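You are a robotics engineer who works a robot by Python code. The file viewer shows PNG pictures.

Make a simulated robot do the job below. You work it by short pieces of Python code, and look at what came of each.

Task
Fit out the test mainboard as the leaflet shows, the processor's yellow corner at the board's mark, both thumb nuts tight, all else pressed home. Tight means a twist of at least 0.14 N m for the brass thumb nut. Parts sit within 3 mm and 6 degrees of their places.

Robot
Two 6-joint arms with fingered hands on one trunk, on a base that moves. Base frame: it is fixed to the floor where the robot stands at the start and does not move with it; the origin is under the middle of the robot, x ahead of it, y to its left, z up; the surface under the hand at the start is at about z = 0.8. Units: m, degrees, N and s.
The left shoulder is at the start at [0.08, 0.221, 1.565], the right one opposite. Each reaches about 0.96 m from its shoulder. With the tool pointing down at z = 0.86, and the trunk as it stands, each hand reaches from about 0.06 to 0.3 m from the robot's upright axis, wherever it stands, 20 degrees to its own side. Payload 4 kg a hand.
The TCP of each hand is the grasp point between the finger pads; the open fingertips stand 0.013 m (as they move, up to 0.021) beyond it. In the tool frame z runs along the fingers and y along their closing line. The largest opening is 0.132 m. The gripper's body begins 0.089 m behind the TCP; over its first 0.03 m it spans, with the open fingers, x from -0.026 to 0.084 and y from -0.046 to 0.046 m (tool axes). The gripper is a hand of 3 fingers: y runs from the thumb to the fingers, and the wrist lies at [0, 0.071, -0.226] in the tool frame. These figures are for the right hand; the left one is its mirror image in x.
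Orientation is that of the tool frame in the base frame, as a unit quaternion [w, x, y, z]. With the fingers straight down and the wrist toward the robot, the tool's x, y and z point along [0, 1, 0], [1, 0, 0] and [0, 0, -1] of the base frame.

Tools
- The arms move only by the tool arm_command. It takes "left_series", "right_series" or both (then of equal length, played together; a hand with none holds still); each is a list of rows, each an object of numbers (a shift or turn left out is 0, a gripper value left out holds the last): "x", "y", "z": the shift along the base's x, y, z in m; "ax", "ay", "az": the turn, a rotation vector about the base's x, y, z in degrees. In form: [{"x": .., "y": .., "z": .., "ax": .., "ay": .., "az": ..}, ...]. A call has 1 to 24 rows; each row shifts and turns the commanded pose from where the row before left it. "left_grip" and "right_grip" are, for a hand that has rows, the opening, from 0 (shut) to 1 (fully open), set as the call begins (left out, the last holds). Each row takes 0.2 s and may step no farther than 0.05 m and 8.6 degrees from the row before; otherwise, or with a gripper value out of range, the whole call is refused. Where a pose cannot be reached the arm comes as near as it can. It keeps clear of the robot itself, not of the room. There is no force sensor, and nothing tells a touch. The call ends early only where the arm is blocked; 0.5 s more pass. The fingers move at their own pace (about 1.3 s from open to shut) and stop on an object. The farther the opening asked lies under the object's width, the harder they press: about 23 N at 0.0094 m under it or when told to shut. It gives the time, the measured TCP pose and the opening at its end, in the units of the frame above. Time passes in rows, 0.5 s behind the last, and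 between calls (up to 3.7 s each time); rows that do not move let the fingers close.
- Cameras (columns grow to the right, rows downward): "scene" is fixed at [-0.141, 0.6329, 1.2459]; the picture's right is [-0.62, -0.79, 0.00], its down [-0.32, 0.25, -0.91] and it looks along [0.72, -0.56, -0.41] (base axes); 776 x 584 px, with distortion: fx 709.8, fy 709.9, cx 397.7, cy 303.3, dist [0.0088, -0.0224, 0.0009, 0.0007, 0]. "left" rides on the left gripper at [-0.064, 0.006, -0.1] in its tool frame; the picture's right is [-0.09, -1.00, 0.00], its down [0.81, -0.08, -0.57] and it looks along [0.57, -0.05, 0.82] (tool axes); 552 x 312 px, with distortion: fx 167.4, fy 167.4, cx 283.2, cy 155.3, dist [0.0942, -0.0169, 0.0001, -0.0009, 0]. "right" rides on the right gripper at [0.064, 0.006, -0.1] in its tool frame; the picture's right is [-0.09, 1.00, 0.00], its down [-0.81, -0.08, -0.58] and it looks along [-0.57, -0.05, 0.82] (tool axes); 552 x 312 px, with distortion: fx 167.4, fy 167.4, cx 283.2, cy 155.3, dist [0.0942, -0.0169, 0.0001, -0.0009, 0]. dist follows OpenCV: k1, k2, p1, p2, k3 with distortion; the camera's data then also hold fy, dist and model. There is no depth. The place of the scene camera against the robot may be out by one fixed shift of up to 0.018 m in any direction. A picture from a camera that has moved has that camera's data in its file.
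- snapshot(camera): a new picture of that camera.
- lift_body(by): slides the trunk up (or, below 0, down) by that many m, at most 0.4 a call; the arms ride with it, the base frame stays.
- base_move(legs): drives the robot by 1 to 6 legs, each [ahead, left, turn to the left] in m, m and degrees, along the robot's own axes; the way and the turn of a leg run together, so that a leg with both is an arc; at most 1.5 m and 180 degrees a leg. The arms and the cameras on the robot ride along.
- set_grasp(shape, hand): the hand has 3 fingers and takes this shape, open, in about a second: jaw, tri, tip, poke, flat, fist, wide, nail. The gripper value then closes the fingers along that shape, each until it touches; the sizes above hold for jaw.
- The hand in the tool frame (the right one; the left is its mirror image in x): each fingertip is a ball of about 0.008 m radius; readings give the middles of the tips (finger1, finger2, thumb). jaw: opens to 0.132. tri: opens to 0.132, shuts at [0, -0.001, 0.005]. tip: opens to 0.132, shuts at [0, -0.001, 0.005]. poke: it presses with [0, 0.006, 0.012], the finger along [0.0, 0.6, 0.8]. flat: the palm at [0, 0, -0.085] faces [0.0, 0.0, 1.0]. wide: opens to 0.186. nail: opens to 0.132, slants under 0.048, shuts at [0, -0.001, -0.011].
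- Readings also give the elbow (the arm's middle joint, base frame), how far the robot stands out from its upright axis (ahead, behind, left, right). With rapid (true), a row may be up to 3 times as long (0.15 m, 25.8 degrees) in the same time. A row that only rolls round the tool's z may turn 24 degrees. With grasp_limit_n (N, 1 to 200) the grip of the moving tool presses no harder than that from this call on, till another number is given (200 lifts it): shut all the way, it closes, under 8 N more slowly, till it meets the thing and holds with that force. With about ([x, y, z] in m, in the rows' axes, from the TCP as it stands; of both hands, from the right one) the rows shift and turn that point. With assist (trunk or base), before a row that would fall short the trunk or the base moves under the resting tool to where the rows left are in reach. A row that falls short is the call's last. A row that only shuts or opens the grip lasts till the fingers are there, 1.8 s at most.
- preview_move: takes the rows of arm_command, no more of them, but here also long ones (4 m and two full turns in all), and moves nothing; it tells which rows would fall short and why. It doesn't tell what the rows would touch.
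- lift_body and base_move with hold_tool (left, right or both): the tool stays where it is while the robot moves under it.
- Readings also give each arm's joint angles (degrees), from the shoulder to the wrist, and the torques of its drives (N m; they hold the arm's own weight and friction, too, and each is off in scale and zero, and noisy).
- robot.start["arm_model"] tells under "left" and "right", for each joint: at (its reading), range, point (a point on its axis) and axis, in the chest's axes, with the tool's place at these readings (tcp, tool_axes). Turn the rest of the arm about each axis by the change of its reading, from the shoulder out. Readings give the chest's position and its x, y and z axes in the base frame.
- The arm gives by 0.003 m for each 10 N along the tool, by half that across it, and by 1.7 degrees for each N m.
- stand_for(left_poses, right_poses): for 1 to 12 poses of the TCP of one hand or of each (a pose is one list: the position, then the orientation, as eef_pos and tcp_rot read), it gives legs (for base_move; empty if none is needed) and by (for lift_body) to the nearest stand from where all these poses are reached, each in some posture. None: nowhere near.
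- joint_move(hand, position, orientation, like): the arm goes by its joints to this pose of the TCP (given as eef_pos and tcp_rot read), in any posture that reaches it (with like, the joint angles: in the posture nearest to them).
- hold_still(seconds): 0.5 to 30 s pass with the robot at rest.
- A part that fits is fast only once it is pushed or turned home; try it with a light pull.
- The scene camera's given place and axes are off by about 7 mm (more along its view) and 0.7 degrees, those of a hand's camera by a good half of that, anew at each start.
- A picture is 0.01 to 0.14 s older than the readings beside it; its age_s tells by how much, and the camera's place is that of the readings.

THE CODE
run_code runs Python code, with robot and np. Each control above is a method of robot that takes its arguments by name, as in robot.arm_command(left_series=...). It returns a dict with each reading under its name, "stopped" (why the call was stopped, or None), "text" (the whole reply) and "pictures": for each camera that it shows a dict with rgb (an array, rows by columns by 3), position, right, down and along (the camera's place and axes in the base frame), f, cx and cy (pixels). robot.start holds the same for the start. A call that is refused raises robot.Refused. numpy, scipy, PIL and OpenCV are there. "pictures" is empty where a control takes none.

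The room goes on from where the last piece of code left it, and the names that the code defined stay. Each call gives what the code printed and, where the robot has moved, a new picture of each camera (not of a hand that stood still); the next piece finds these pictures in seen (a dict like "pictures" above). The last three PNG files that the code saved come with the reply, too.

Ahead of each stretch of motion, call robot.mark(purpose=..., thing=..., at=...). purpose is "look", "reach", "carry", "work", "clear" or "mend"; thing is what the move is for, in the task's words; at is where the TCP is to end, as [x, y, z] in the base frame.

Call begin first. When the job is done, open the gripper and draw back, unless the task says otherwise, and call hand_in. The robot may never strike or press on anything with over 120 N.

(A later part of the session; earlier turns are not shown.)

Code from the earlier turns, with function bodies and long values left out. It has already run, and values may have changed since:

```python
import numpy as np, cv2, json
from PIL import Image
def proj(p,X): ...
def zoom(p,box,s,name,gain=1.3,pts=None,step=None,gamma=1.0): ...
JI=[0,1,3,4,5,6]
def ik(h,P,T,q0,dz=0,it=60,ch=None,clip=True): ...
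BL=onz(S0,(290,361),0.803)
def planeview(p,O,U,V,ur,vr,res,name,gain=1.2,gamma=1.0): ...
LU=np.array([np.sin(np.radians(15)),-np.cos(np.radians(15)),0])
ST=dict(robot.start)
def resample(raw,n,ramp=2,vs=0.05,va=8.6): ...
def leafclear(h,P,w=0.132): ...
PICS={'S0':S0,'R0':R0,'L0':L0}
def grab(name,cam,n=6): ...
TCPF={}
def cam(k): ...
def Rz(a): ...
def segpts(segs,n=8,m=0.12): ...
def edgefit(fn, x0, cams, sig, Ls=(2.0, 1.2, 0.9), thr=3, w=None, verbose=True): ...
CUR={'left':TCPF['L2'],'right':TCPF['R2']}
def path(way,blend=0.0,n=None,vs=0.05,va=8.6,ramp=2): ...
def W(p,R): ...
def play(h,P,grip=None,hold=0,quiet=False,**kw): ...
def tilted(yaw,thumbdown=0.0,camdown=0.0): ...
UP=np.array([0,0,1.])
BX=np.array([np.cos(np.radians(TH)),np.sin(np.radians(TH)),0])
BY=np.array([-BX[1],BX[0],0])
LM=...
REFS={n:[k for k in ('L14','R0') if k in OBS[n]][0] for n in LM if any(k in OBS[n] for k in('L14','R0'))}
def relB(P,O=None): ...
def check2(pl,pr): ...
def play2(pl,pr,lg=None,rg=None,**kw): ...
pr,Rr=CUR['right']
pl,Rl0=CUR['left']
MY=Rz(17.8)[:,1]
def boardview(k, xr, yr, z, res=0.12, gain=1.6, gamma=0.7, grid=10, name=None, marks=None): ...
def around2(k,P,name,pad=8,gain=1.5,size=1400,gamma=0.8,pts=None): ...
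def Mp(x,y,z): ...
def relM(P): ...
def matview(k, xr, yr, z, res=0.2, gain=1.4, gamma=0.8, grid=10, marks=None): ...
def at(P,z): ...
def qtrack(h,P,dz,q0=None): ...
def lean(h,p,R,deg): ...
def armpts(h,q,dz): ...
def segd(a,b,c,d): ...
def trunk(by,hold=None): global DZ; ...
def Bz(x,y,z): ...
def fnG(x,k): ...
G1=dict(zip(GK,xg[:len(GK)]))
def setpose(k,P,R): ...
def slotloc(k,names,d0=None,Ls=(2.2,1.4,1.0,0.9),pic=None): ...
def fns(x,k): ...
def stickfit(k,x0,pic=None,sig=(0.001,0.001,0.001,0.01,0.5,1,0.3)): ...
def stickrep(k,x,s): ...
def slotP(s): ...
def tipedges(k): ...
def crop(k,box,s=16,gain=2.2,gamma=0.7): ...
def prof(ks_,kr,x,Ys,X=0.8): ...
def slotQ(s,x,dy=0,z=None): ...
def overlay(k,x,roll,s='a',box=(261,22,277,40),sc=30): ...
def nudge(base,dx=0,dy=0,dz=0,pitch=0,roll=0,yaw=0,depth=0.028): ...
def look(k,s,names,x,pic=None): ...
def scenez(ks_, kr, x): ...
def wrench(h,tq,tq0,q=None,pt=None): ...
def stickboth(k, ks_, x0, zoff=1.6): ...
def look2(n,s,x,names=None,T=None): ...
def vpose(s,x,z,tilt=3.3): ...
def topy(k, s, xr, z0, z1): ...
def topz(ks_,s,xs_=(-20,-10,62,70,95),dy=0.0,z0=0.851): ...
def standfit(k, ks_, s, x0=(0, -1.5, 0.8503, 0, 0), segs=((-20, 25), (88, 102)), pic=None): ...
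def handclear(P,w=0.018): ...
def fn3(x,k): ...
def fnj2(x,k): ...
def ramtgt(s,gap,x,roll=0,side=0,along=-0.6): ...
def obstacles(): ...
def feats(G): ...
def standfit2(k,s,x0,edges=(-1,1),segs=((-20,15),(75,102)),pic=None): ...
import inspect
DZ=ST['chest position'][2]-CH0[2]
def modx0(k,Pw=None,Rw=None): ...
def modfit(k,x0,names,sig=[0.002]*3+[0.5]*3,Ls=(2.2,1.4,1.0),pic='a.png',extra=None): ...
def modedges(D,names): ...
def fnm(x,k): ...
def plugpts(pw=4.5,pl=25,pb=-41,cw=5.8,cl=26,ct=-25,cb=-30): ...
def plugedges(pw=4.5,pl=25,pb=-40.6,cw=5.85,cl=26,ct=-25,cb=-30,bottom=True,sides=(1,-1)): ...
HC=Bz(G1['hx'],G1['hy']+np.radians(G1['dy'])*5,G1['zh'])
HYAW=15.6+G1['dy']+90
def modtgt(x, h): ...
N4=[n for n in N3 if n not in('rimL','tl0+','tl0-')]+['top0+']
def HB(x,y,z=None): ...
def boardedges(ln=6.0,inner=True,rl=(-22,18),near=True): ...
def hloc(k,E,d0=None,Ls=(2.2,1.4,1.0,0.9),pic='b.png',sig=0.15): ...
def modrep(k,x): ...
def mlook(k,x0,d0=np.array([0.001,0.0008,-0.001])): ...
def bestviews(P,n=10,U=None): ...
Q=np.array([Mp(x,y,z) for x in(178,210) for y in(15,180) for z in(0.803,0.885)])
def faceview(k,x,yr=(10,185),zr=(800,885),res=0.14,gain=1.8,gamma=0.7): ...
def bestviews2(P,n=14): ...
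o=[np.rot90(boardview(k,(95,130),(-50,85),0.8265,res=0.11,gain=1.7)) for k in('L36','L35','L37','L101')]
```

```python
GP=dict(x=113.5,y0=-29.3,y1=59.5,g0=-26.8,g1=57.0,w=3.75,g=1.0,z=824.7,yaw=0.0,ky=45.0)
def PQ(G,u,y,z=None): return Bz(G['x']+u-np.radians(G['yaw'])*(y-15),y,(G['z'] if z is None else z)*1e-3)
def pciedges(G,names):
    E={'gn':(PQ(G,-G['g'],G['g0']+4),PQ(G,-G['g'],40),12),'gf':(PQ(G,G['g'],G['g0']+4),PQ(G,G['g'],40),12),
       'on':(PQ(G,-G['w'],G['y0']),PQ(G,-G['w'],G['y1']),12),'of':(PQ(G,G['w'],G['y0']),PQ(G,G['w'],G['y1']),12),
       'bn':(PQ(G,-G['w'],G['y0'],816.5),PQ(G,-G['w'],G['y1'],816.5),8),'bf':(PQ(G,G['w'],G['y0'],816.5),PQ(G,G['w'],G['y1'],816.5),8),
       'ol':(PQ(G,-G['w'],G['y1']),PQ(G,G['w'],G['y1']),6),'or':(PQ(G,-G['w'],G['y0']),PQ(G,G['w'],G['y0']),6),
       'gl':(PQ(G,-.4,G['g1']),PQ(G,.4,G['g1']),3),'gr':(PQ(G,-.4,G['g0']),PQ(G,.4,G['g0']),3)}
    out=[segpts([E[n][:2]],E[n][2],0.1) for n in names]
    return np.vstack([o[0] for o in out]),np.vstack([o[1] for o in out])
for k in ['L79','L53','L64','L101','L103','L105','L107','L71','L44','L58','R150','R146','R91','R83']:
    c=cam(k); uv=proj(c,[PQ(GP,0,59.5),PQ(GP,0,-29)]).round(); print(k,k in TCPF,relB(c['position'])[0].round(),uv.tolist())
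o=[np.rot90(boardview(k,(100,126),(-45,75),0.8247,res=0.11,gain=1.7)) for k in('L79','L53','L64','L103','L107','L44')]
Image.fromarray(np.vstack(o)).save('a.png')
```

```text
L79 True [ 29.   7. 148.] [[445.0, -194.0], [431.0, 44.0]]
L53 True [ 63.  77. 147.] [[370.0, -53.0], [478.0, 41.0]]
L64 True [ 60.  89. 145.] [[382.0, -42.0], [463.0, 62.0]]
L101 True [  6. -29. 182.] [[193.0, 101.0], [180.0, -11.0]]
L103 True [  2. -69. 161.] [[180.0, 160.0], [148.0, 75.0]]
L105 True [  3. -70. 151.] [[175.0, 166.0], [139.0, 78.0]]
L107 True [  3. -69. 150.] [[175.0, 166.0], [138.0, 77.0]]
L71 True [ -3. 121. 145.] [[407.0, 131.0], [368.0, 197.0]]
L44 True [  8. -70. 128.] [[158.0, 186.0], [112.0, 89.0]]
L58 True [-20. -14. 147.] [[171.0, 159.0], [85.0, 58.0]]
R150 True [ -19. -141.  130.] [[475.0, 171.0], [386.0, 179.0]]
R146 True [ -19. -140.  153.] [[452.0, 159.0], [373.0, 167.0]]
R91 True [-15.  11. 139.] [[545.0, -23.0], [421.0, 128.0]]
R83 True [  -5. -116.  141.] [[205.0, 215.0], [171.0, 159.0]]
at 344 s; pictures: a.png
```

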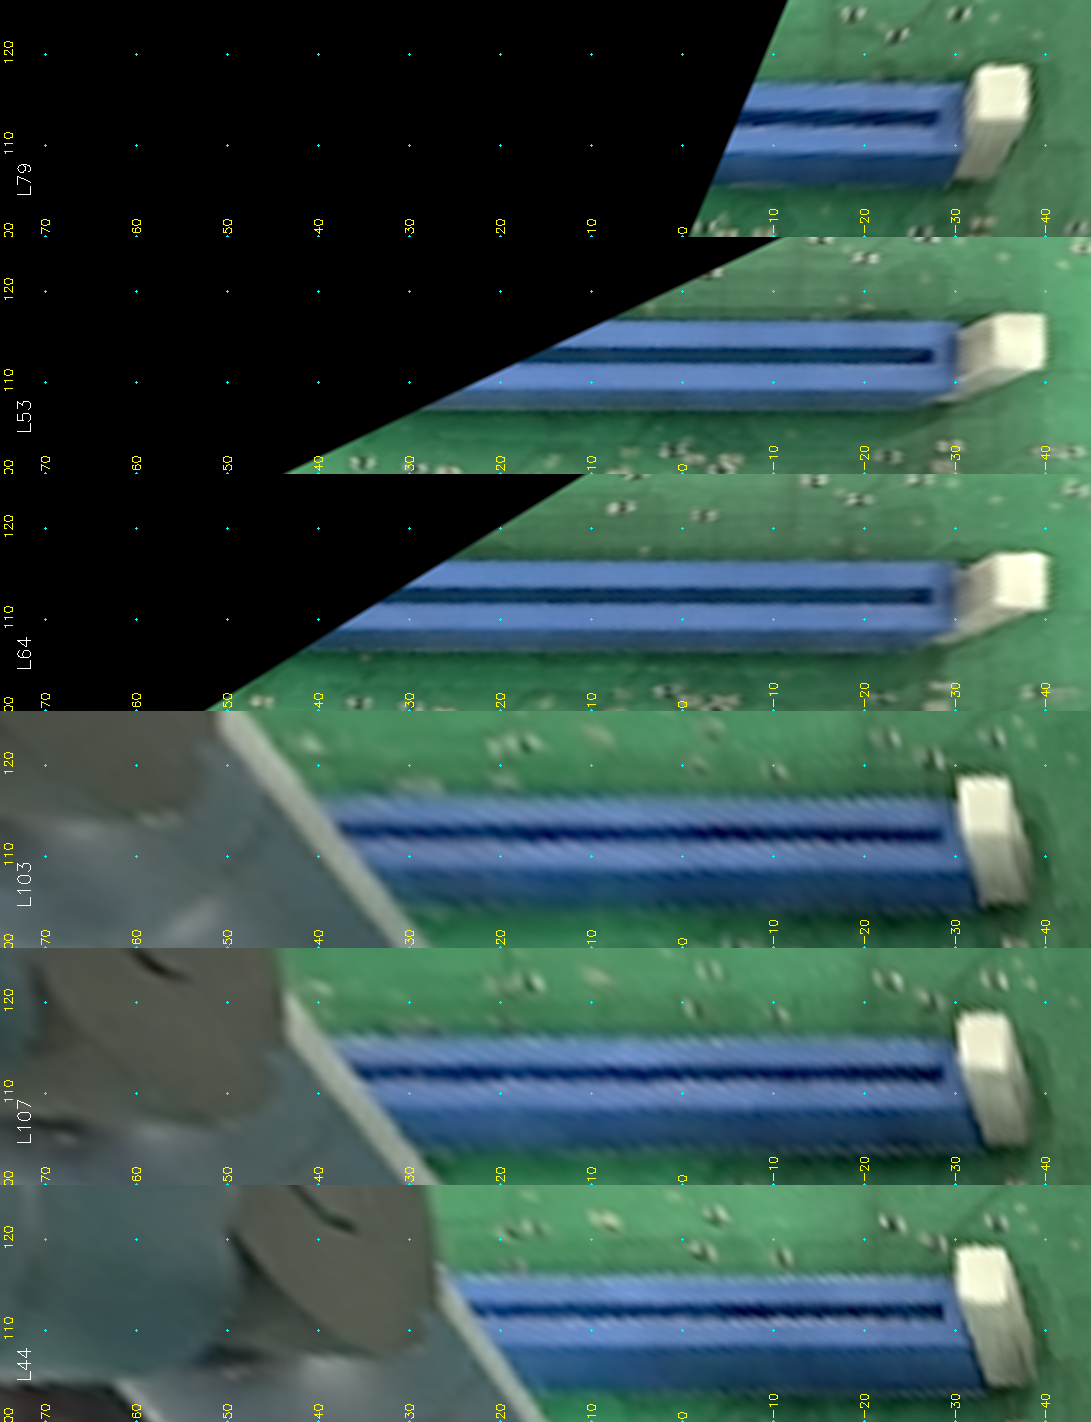

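```python
print(LM.keys() if hasattr(LM,'keys') else LM); print(REFS if not isinstance(REFS,dict) else {k:v for k,v in list(REFS.items())[:40]})
gk=['x','y0','y1','g0','g1','w','g','z','yaw']
GP.update(x=113.3,y0=-30.3,y1=59.6,g0=-27.8,g1=57.1,z=824.3)
VW={'L36':['gn','gf','on','bf','ol','gl','gr'],'L35':['gn','gf','on','bf','ol','gl','gr'],'L31':['gn','gf','on','bf','ol','gl','gr'],'L28':['gn','gf','on','ol','gl','gr'],'L71':['gn','gf','of','on','bn','gl','gr'],'R146':['gn','gf','of','on','bn','gl','gr','ol']}
KS=list(VW)
def fnp(x,k):
    G=dict(GP); G.update(zip(gk,x)); P,Tn=pciedges(G,VW[k]); return P+x[len(gk)+3*KS.index(k):][:3]*1e-3,Tn
print({k:k in TCPF for k in KS})
xp=edgefit(fnp,[GP[k] for k in gk]+[0]*3*len(KS),{k:cam(k) for k in KS},[1,1,1,1,1,0.3,0.2,1,0.3]+[0.3]*3*len(KS),Ls=(2.0,1.3,1.0),verbose=False)
print(dict(zip(gk,xp.round(2).tolist())),xp[len(gk):].reshape(-1,3).round(2))
Q=fnp(xp,'L36')[0]; around2('L36',Q,'a.png',pts=Q,size=1400)
Q=fnp(xp,'L71')[0]; around2('L71',Q,'b.png',pts=Q,size=900)
Q=fnp(xp,'R146')[0]; around2('R146',Q,'c.png',pts=Q,size=1200)
```

```text
dict_keys(['chipA', 'chipB', 'chipC', 'chipD', 'hold_c', 'yel', 'screwNR', 'latch_a0', 'latch_b0', 'atxNL', 'atxFL', 'atxNR', 'atxFR', 'screwFR', 'screwFL', 'mark', 'pci_l', 'latch_a1', 'latch_b1', 'smd0', 'smd1', 'smd2', 'smd3', 'smd4', 'smd5', 'smd6', 'smd7', 'smd8', 'smd9', 'smd10', 'smd11', 'smd12', 'smd13', 'smd14', 'smd15', 'chipE', 'smdb0', 'smdb1', 'smdb2', 'smdb3', 'smdb4', 'smdb5', 'smdb6', 'smdb7', 'smdb8'])
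{'chipA': 'L14', 'chipB': 'L14', 'chipC': 'R28', 'chipD': 'L28', 'hold_c': 'L14', 'yel': 'L14', 'screwNR': 'R28', 'latch_a0': 'L14', 'latch_b0': 'L14', 'atxNL': 'L14', 'atxFL': 'R28', 'atxNR': 'L14', 'atxFR': 'R28', 'screwFR': 'R28', 'mark': 'R0', 'pci_l': 'R28', 'latch_a1': 'R28', 'latch_b1': 'R28', 'smd0': 'L14', 'smd1': 'L14', 'smd2': 'L14', 'smd3': 'L14', 'smd4': 'L14', 'smd5': 'L14', 'smd6': 'L14', 'smd7': 'L14', 'smd8': 'L14', 'smd9': 'L14', 'smd10': 'L14', 'smd11': 'L14', 'smd12': 'L14', 'smd13': 'L14', 'smd14': 'L14', 'smd15': 'L14', 'chipE': 'L28', 'screwFL': 'L28', 'smdb0': 'L28', 'smdb1': 'L28', 'smdb2': 'L28', 'smdb3': 'L28'}
{'L36': True, 'L35': True, 'L31': True, 'L28': True, 'L71': True, 'R146': True}
{'x': 113.31, 'y0': -30.31, 'y1': 60.2, 'g0': -28.04, 'g1': 57.7, 'w': 3.65, 'g': 1.02, 'z': 824.2, 'yaw': -0.2} [[ 0.15 -0.09  0.23]
 [ 0.04 -0.05 -0.06]
 [ 0.08 -0.06  0.42]
 [ 0.09 -0.14  0.63]
 [-0.13  0.11 -0.36]
 [-0.4   1.15 -0.19]]
at 344 s; pictures: a.png, b.png, c.png
```

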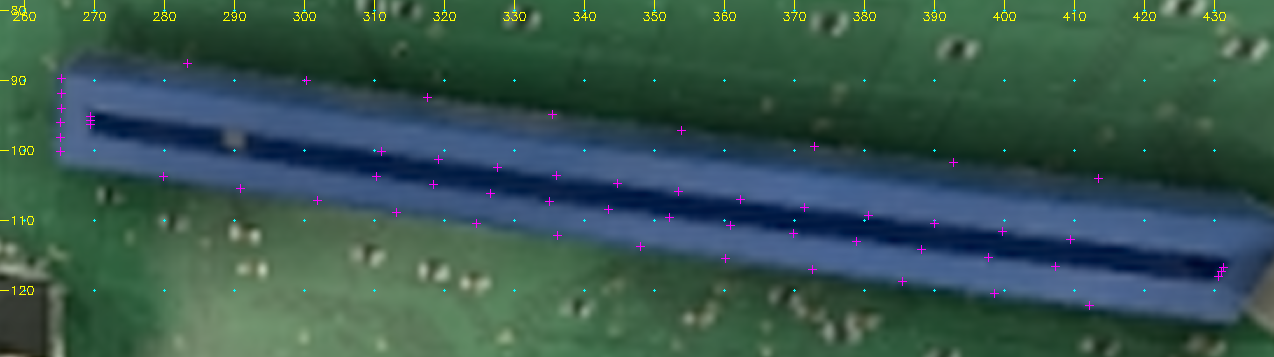

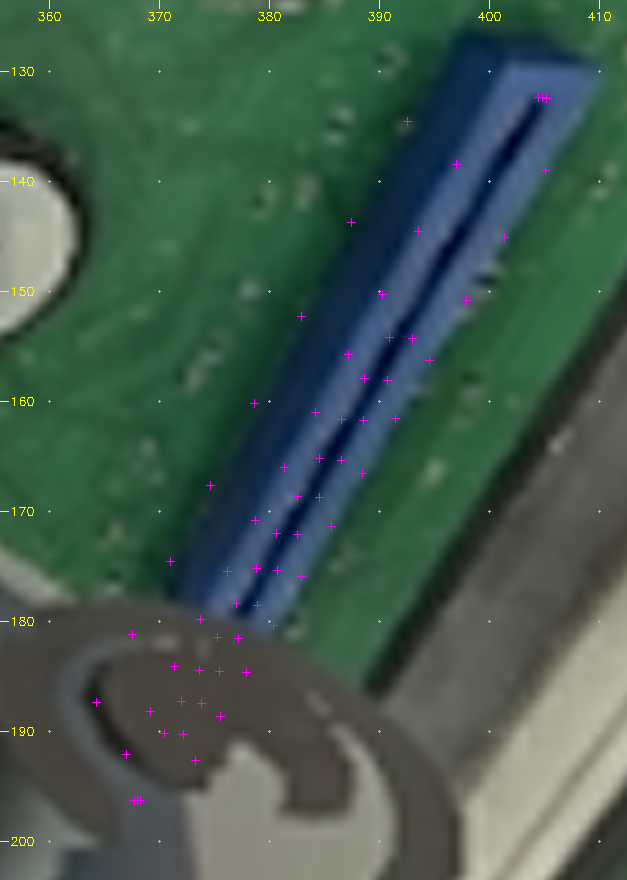

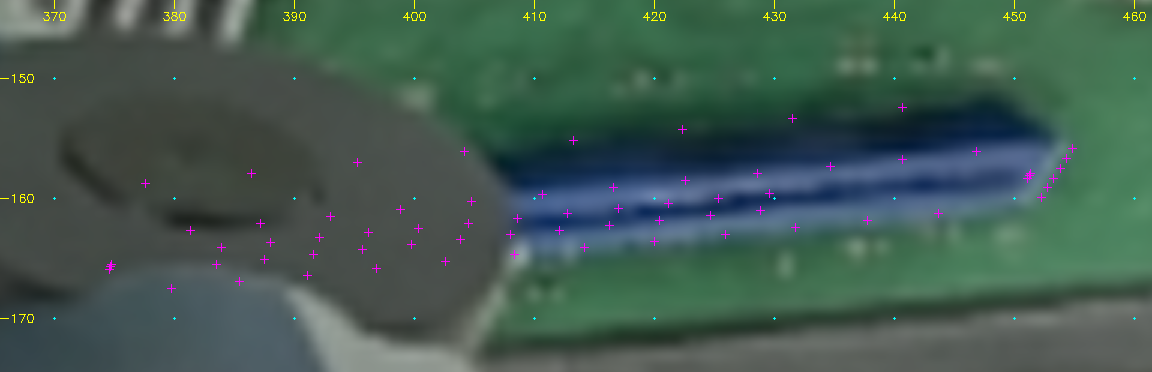

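```python
GP.update(zip(gk,xp)); GP['z']=824.15; GP['yaw']=-0.15
Image.fromarray(np.vstack([faceview(k,200.2) for k in('R145','R112')])).save('a.png')
Image.fromarray(np.vstack([faceview('L73',201.8),faceview('R110',200.2)])).save('b.png')
Image.fromarray(np.hstack([matview(k,(175,215),(10,185),0.875,res=0.14,gain=1.6).transpose(1,0,2)[::-1,::-1].copy() for k in('L133','L113','L109','R113')])).save('c.png')
```

```text
at 344 s; pictures: a.png, b.png, c.png
```

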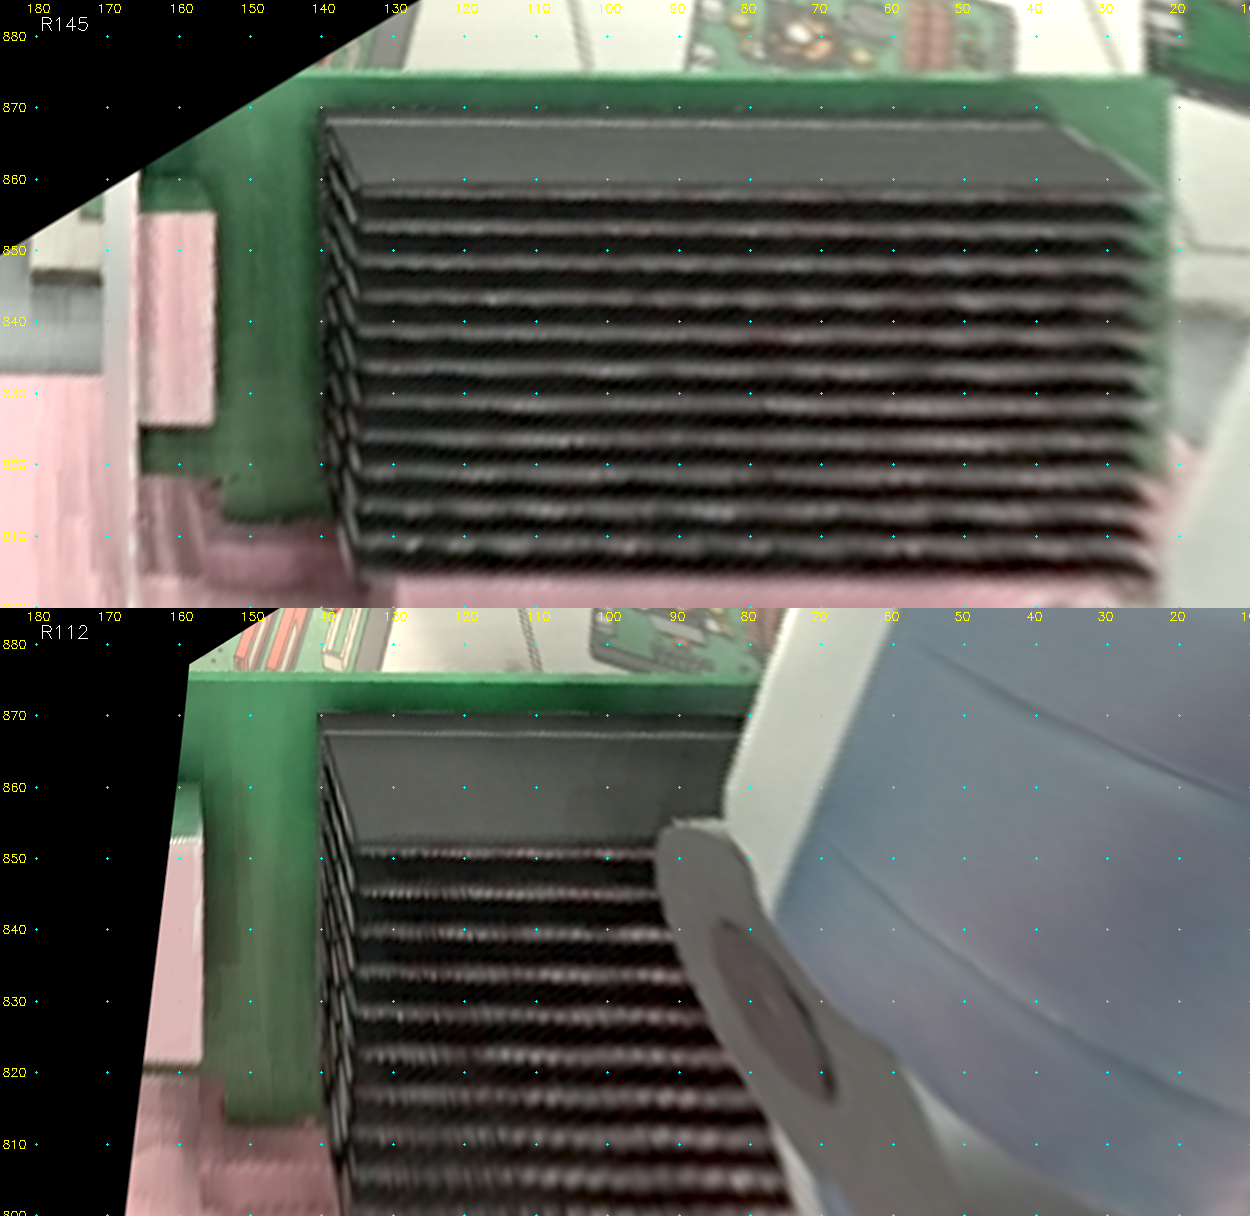

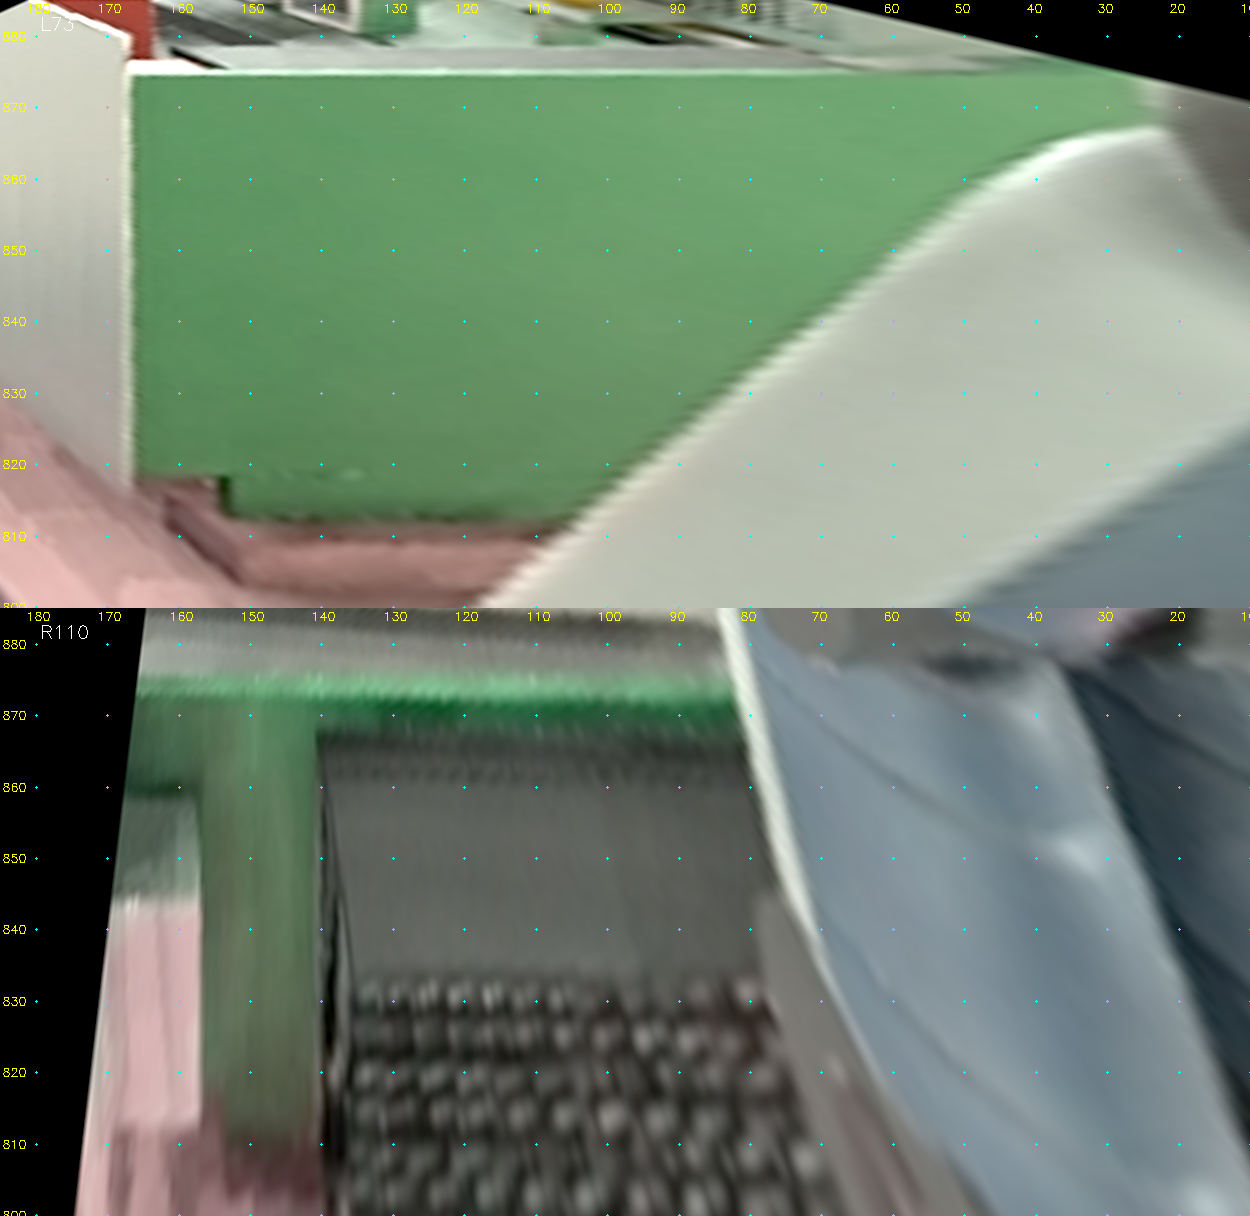

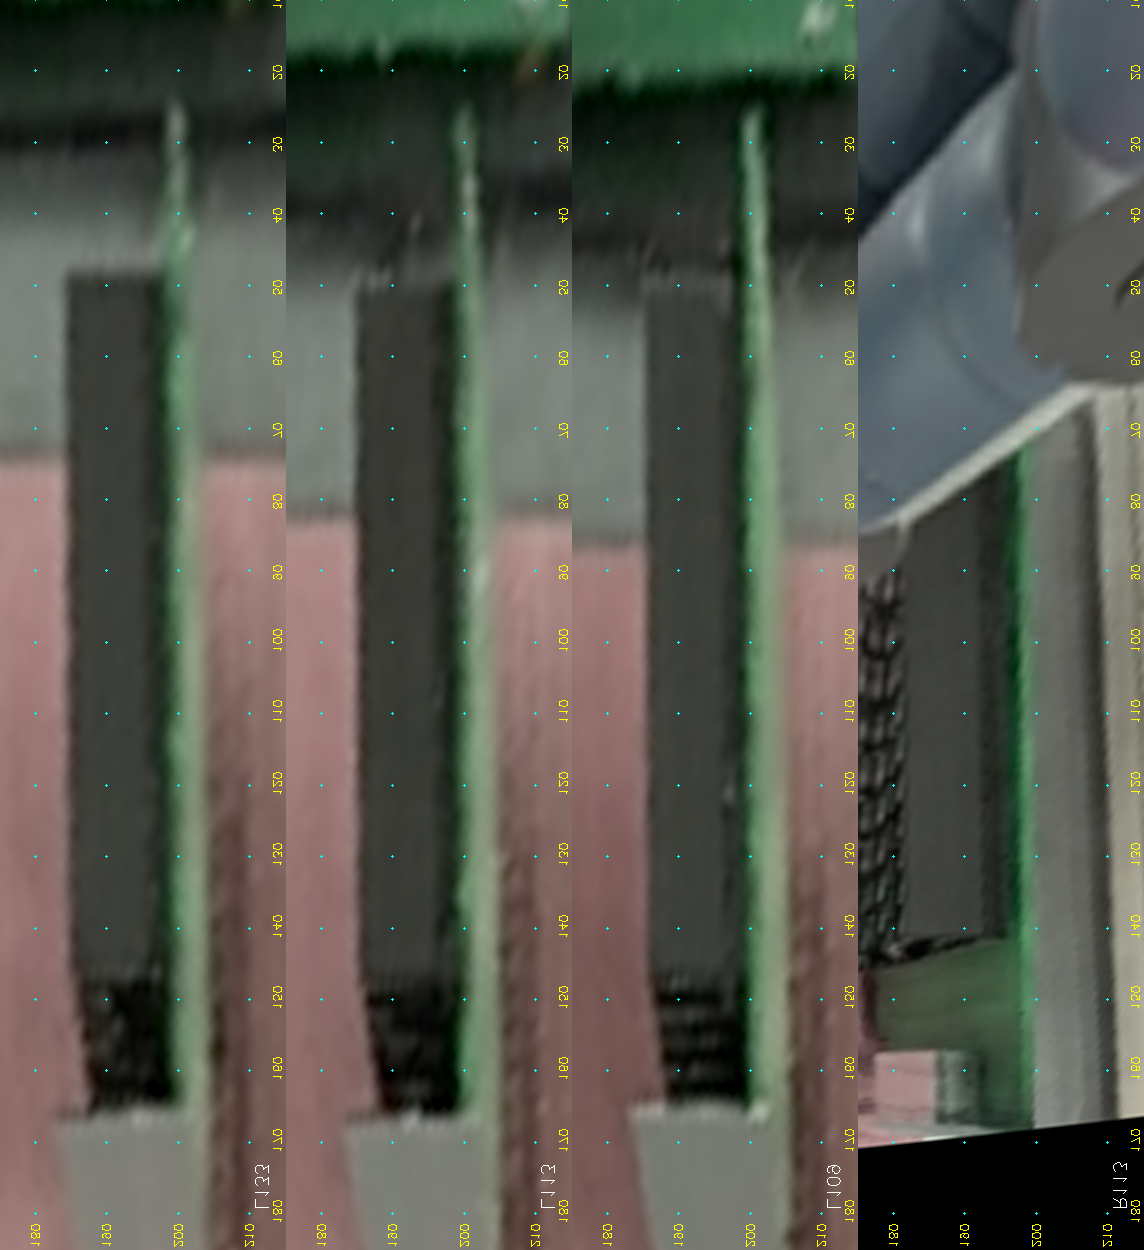

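```python
q0=np.array(ST['left_joint angles'],float)
GC=Mp(193.5,108,0.864); PLC=Bz(113.3-7.2,14.85-3,0.877)
for dz in(0,-0.03,-0.05,-0.07,-0.09,-0.11):
    s=''
    for nm,P,y in(('pick',GC,197.6),('hov',at(GC,0.905),197.6),('hovpl',at(PLC,0.905),195.5),('place',PLC,195.5),('press',at(PLC,0.862),195.5)):
        q,e=ik('left',P,tilted(y,3),q0,dz,clip=False); s+='%s %s %.3f | '%(nm,q[JI].round(0).astype(int).tolist(),e)
    print(dz,s)
print(leafclear('left',[W(PLC,tilted(195.5,3))],0.036),leafclear('left',[W(GC,tilted(197.6,3))],0.036))
print(relB(BL),relB(BL+0.425*LU), relM(BL))
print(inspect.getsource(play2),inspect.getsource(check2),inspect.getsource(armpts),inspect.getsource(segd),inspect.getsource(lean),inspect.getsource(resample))
```

```text
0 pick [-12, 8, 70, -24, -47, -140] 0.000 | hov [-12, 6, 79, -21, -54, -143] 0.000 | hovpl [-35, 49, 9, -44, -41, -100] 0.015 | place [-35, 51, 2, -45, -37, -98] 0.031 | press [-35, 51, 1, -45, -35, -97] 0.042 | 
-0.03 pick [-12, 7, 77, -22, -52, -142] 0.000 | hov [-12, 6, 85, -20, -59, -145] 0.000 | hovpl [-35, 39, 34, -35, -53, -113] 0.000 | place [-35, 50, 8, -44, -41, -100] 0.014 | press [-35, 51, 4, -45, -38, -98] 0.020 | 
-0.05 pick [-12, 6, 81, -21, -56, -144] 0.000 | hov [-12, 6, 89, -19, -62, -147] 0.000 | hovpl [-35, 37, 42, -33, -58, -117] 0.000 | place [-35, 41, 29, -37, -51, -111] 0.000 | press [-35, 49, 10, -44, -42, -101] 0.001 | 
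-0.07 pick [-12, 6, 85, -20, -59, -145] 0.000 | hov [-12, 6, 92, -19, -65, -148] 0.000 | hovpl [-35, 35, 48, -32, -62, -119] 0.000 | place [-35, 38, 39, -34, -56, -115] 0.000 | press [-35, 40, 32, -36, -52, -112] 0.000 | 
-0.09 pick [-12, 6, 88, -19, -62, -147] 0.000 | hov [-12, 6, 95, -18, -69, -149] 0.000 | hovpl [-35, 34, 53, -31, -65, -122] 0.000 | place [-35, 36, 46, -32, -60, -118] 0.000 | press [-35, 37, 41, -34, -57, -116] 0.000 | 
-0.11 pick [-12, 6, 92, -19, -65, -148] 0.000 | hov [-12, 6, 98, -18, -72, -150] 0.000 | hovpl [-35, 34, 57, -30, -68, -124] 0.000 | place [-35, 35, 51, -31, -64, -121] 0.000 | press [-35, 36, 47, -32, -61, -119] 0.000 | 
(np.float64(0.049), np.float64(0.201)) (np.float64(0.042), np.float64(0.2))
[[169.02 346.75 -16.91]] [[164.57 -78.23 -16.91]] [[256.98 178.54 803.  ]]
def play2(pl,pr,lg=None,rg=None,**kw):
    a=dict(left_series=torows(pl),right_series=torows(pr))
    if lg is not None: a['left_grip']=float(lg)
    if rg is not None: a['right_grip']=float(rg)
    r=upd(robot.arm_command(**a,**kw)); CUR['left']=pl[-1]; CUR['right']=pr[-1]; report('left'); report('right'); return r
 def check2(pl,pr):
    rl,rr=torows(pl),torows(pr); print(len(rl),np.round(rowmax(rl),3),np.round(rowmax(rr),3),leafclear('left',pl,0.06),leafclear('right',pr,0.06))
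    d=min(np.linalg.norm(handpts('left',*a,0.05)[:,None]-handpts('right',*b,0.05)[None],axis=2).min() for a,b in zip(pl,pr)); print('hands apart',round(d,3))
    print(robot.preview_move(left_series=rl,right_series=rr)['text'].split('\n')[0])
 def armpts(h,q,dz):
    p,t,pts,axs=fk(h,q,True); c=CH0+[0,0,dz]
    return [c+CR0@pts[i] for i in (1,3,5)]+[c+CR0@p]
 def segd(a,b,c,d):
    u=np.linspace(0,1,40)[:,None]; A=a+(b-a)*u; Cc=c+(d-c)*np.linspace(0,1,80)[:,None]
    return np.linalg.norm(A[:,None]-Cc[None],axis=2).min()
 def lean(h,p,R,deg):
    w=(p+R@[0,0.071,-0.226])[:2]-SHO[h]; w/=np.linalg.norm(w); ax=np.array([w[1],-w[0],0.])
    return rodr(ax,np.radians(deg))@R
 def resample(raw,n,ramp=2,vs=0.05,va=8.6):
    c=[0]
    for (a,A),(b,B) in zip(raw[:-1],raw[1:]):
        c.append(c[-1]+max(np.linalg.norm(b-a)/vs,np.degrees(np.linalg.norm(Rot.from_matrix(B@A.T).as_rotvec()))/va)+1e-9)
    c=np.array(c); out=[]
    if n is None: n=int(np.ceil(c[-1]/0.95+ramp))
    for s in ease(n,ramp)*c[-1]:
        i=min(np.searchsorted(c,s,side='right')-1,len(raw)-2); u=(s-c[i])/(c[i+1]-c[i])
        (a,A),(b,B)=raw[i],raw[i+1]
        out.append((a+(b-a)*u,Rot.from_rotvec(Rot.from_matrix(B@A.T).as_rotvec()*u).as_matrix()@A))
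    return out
at 344 s; pictures: none, as the robot has not moved
```

```python
p,R=CUR['right']
rest=path([(p+0.012*UP,R),(p+0.05*UP-0.004*BY,R),W([0.57,-0.33,0.99],tilted(106,3)),W([0.53,-0.43,1.05],tilted(106,0))],blend=0.02,ramp=1.5)
pr=[(p,R),(p,R),(p+0.004*UP,R)]+rest
print(len(pr))
hovc=W(at(GC,0.981),tilted(197.6,3))
pl=path([CUR['left'],W([0.545,0.25,1.02],tilted(215,2)),hovc],blend=0.04,n=len(pr)-1)
print(len(pl)); check2(pl,pr)
print(qtrack('left',pl,DZ).round(0)); print(qtrack('right',pr,DZ).round(0))
print(qtrack('right',[(pr[-1][0]-0.08*UP,pr[-1][1])],DZ-0.08).round(0))
```

```text
Traceback (most recent call last):
  File "code288", line 2, in <module>
    rest=path([(p+0.012*UP,R),(p+0.05*UP-0.004*BY,R),W([0.57,-0.33,0.99],tilted(106,3)),W([0.53,-0.43,1.05],tilted(106,0))],blend=0.02,ramp=1.5)
  File "code18", line 15, in path
    return resample(raw,n,ramp,vs,va)
  File "code9", line 43, in resample
    for s in ease(n,ramp)*c[-1]:
             ~~~~^^^^^^^^
  File "code9", line 23, in ease
    for i in range(min(ramp,n//2)): w[i]=w[-1-i]=(i+1)/(ramp+1)
             ~~~~~^^^^^^^^^^^^^^^^
TypeError: 'float' object cannot be interpreted as an integer
at 344 s; pictures: none, as the robot has not moved
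```

```python
p,R=CUR['right']
rest=path([(p+0.012*UP,R),(p+0.05*UP-0.004*BY,R),W([0.57,-0.33,0.99],tilted(106,3)),W([0.53,-0.43,1.05],tilted(106,0))],blend=0.02,ramp=2)
pr=[(p,R),(p,R),(p+0.004*UP,R)]+rest
print(len(pr),[relB(a)[0].round().tolist() for a,b in pr])
hovc=W(at(GC,0.981),tilted(197.6,3))
pl=path([CUR['left'],W([0.545,0.25,1.02],tilted(215,2)),hovc],blend=0.04,n=len(pr)-1)
print(len(pl)); check2(pl,pr)
print(qtrack('left',pl,DZ).round(0)); print(qtrack('right',pr,DZ).round(0))
print(qtrack('right',[(pr[-1][0]-0.08*UP,pr[-1][1])],DZ-0.08).round(0))
```

```text
12 [[45.0, -140.0, 38.0], [45.0, -140.0, 38.0], [45.0, -140.0, 42.0], [45.0, -140.0, 50.0], [45.0, -141.0, 65.0], [41.0, -149.0, 93.0], [24.0, -171.0, 128.0], [5.0, -194.0, 161.0], [-17.0, -223.0, 187.0], [-41.0, -254.0, 208.0], [-57.0, -275.0, 223.0], [-65.0, -285.0, 230.0]]
12
11 [0.037 6.302] [0.045 1.088] (np.float64(0.084), np.float64(0.128)) (np.float64(0.104), np.float64(0.253))
hands apart 0.35
every row is in reach
[[  16.   16.    0.   94.  -33.  -87. -127.    0.]
 [  15.   15.    0.   95.  -33.  -86. -128.    0.]
 [  13.   13.    0.   96.  -31.  -85. -130.    0.]
 [  11.   11.    0.   97.  -30.  -83. -133.    0.]
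 [   8.   10.    0.   99.  -28.  -80. -135.    0.]
 [   5.    8.    0.   99.  -26.  -78. -138.    0.]
 [   2.    7.    0.  100.  -24.  -76. -141.    0.]
 [  -0.    6.    0.   99.  -22.  -74. -143.    0.]
 [  -4.    5.    0.   98.  -21.  -72. -145.    0.]
 [  -8.    5.    0.   96.  -20.  -69. -146.    0.]
 [ -10.    5.    0.   94.  -19.  -67. -148.    0.]
 [ -12.    6.    0.   93.  -19.  -66. -148.    0.]]
[[  -1.   25.    0.   44.  -37.  -65.  -91.    0.]
 [  -1.   25.    0.   44.  -37.  -65.  -91.    0.]
 [  -1.   25.    0.   46.  -37.  -65.  -91.    0.]
 [  -1.   24.    0.   49.  -36.  -67.  -93.    0.]
 [  -1.   23.    0.   53.  -36.  -70.  -95.    0.]
 [   0.   21.    0.   62.  -35.  -74.  -99.    0.]
 [   3.   17.    0.   72.  -34.  -78. -105.    0.]
 [   6.   15.    0.   81.  -34.  -82. -111.    0.]
 [   9.   14.    0.   87.  -34.  -83. -117.    0.]
 [  14.   12.    0.   92.  -33.  -84. -122.    0.]
 [  17.   12.    0.   94.  -33.  -84. -126.    0.]
 [  18.   12.    0.   96.  -32.  -84. -128.    0.]]
[[  18.   12.    0.   96.  -32.  -84. -128.    0.]]
at 344 s; pictures: scene
```

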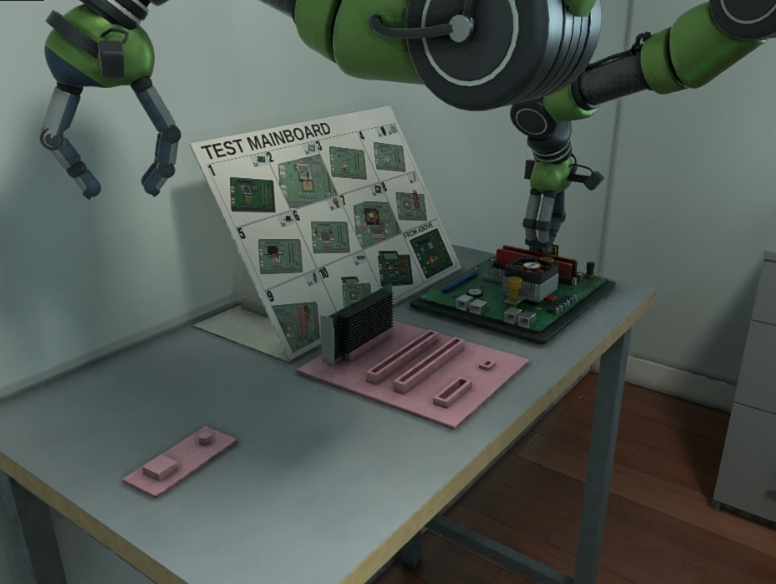

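```python
robot.mark(purpose='clear',thing='power module',at=[0.53,-0.43,1.05])
play('right',pr[:5],grip=0.0155/0.132)
grab('R154','right'); grab('S154','scene'); print(ST['right_fingertips'])
hloc('R154',boardedges(ln=3.0,inner=False,near=True),d0=np.array([0.001,0.0005,-0.001]),pic=None)
x0=modx0('R154',HC+0.0299*UP,Rz(HYAW))
x154=modfit('R154',x0,N4,sig=[0.001]*3+[1,0.5,0.3],extra=plugedges(bottom=False,sides=()),Ls=(1.5,1.0,0.9),pic='a.png'); modrep('R154',x154)
for s in 'ab': xx=standfit2('R154',s,[0,0,0.8503,0,0],segs=((-20,10),(10,20)))
```

```text
right t=345.9 p=[ 0.596  -0.2593  0.886 ] err(mm)=[-1.   2.7  1.1] yaw=106.68 tilt=[-1.86  4.82] w=0.0149 q=[-1.2, 21.8, 0.0, 55.3, -35.9, -70.7, -95.2] stop=None
   > right joints allow a turn about the tool's z of: [50.0, -60.0]
[[0.0117, 0.0151, 0.0045], [-0.0116, 0.015, 0.005], [-0.0008, -0.0162, 0.0037]]
fit [-0.00022, -0.00133, 0.00025, 0.92256, 0.41479, -0.03815] sd [0.00021, 0.0003, 0.0002, 0.29423, 0.21974, 0.11945] rms px 0.21 {'R154': '61/61'}
R154 tcp [[  45.57 -139.2    65.45]] vs reading [ 0.78 -0.83 -0.75] yaw 106.60 [-2.14  5.71]
fit [0.00113, -0.00042, 0.02413, 5.8388, 1.9578, 0.89271] sd [0.00017, 5e-05, 0.0003, 0.34325, 0.44094, 0.15533] rms px 0.30 {'R154': '87/87'}
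plug near end [-2.33 -0.79 -7.45] far end [-2.37 -0.57 -9.56] rim [-0.64 -0.84 32.06]  lean(deg) BX 2.42 BY -0.22
a along -0.87 sideways 0.38 top z 0.8501 yaw -0.19
b along 0.06 sideways -1.29 top z 0.8508 yaw -0.00
at 346 s; pictures: scene, right, a.png
```

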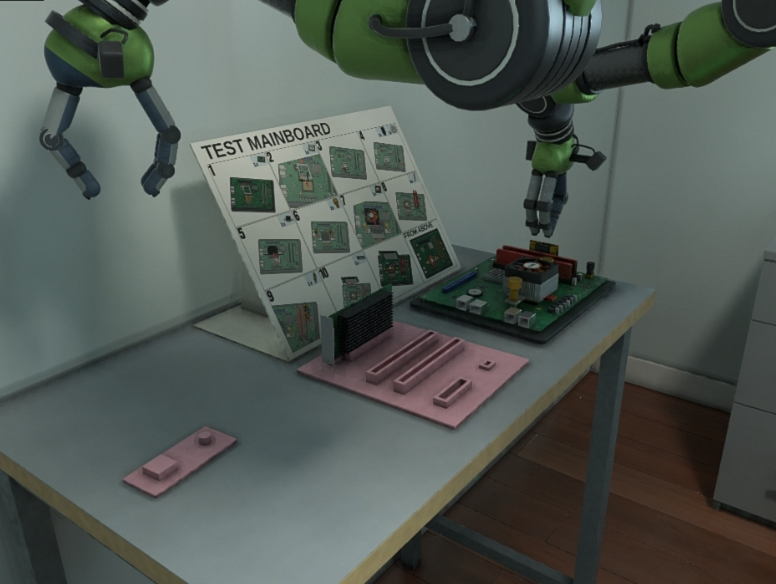

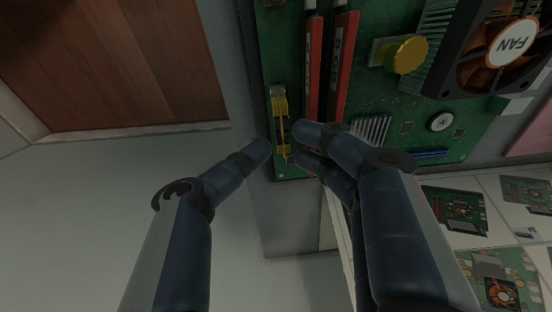

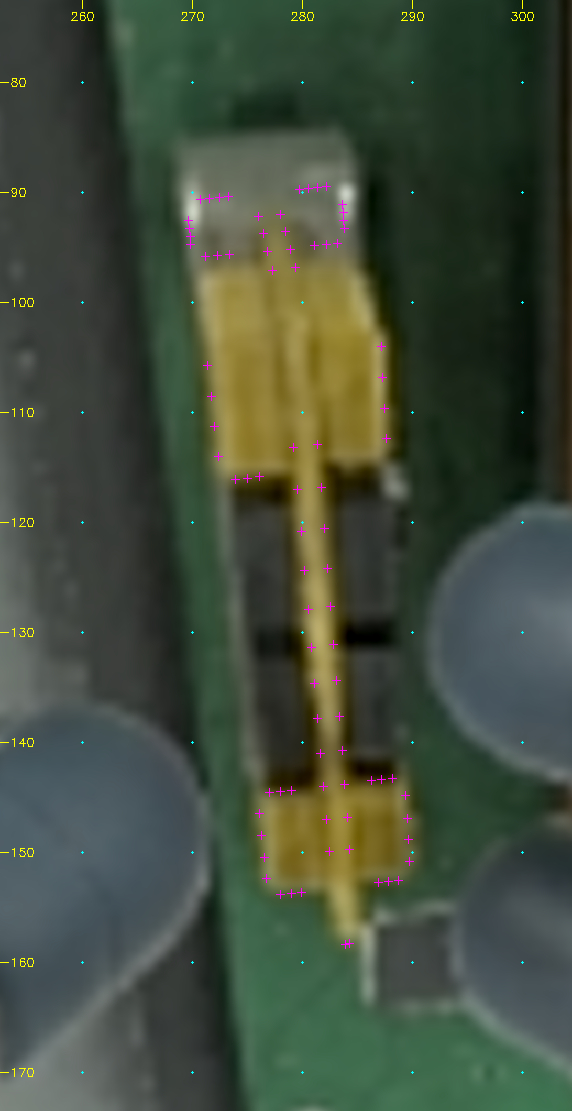

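```python
N5=['rim+','rim-','rimR','top0-','top0+','top3-','top3+','tr0-','tr0+','tr3+','tr3-','tl3+','tl3-','bl0+','bl0-']
x154=modfit('R154',x0,N5,sig=[0.001]*3+[1,0.15,0.3],Ls=(1.5,1.0,0.9),pic='a.png'); modrep('R154',x154)
c=cam('S154'); Q=np.array([HB(x,0,G1['zh']+0.0299) for x in(-26,-13,0,13,26)]+[slotQ('b',x,-1-3,0.8505) for x in(0,20,40,60,80,100)])
zoom(c,(490,228,590,278),13,'b.png',gain=1.7,gamma=0.8,pts=proj(c,Q))
```

```text
fit [-6e-05, -0.00057, 0.02702, 5.17772, -0.49158, 0.96093] sd [0.00018, 5e-05, 0.00037, 0.97575, 0.14309, 0.19379] rms px 0.25 {'R154': '66/66'}
plug near end [  0.54  -0.03 -11.44] far end [  0.54   0.01 -11.43] rim [ 0.53 -0.65 29.16]  lean(deg) BX -0.02 BY -0.91
at 346 s; pictures: a.png, b.png
```

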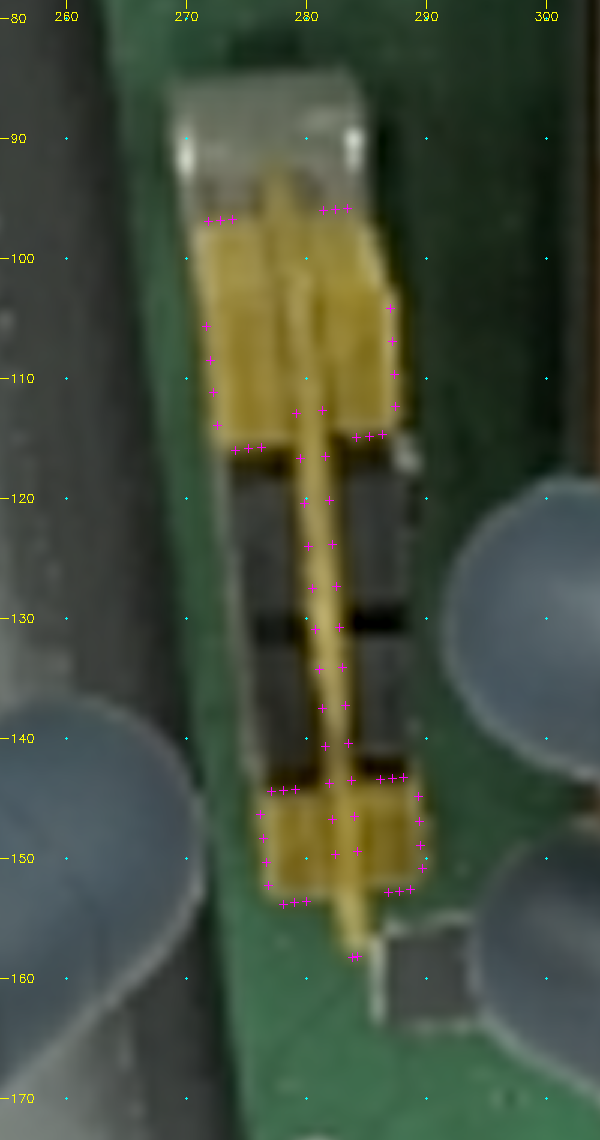

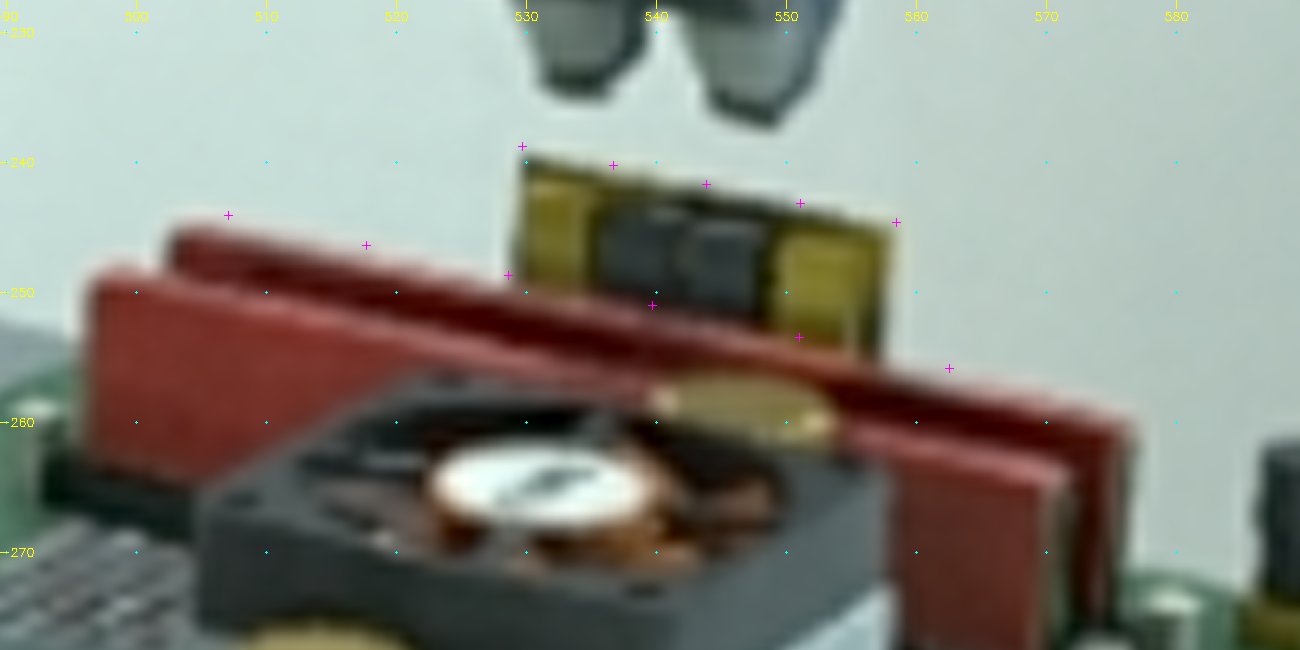

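```python
p,R=CUR['right']
pr=path([(p,R),(p+0.02*UP-0.003*BY,R),W([0.57,-0.33,0.99],tilted(106,3)),W([0.53,-0.43,1.05],tilted(106,0))],blend=0.02,n=11)
pl=path([CUR['left'],W([0.545,0.25,1.02],tilted(215,2)),hovc],blend=0.04,n=11)
check2(pl,pr)
robot.mark(purpose='reach',thing='graphics card',at=GC.tolist())
play2(pl,pr,rg=1.0)
trunk(-0.08)
grab('L155','left'); grab('R155','right'); grab('S155','scene')
```

```text
11 [0.037 6.302] [0.028 0.685] (np.float64(0.084), np.float64(0.128)) (np.float64(0.117), np.float64(0.253))
hands apart 0.369
every row is in reach
left t=349.5 p=[0.5458 0.1553 0.982 ] err(mm)=[-0.4  0.3  1. ] yaw=197.50 tilt=[-2.97 -0.95] w=0.0356 q=[-11.4, 5.2, 0.0, 93.6, -18.5, -66.5, -148.6] stop=None
   > left joints allow a turn about the tool's z of: [10.0, -90.0]
   > right joints allow a turn about the tool's z of: [50.0, -40.0]
right t=349.5 p=[ 0.5291 -0.426   1.0517] err(mm)=[-0.9  4.   1.7] yaw=106.32 tilt=[ 0.26 -0.19] w=0.1316 q=[17.8, 11.3, 0.0, 97.2, -32.5, -84.0, -127.7] stop=None
   > left joints allow a turn about the tool's z of: [10.0, -90.0]
   > right joints allow a turn about the tool's z of: [50.0, -40.0]
trunk moved -0.0808 DZ -0.0798
left t=350.9 p=[0.5456 0.1552 0.9014] err(mm)=[-0.6  0.2  1.2] yaw=197.50 tilt=[-2.97 -0.95] w=0.0356 q=[-11.4, 5.3, 0.0, 93.6, -18.5, -66.5, -148.6] stop=None
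right t=350.9 p=[ 0.5297 -0.4275  0.9747] err(mm)=[-0.3  2.5  5.5] yaw=106.32 tilt=[ 0.26 -0.19] w=0.1316 q=[17.8, 11.4, 0.0, 97.3, -32.5, -84.1, -127.8] stop=None
at 351 s; pictures: scene, right, left
```

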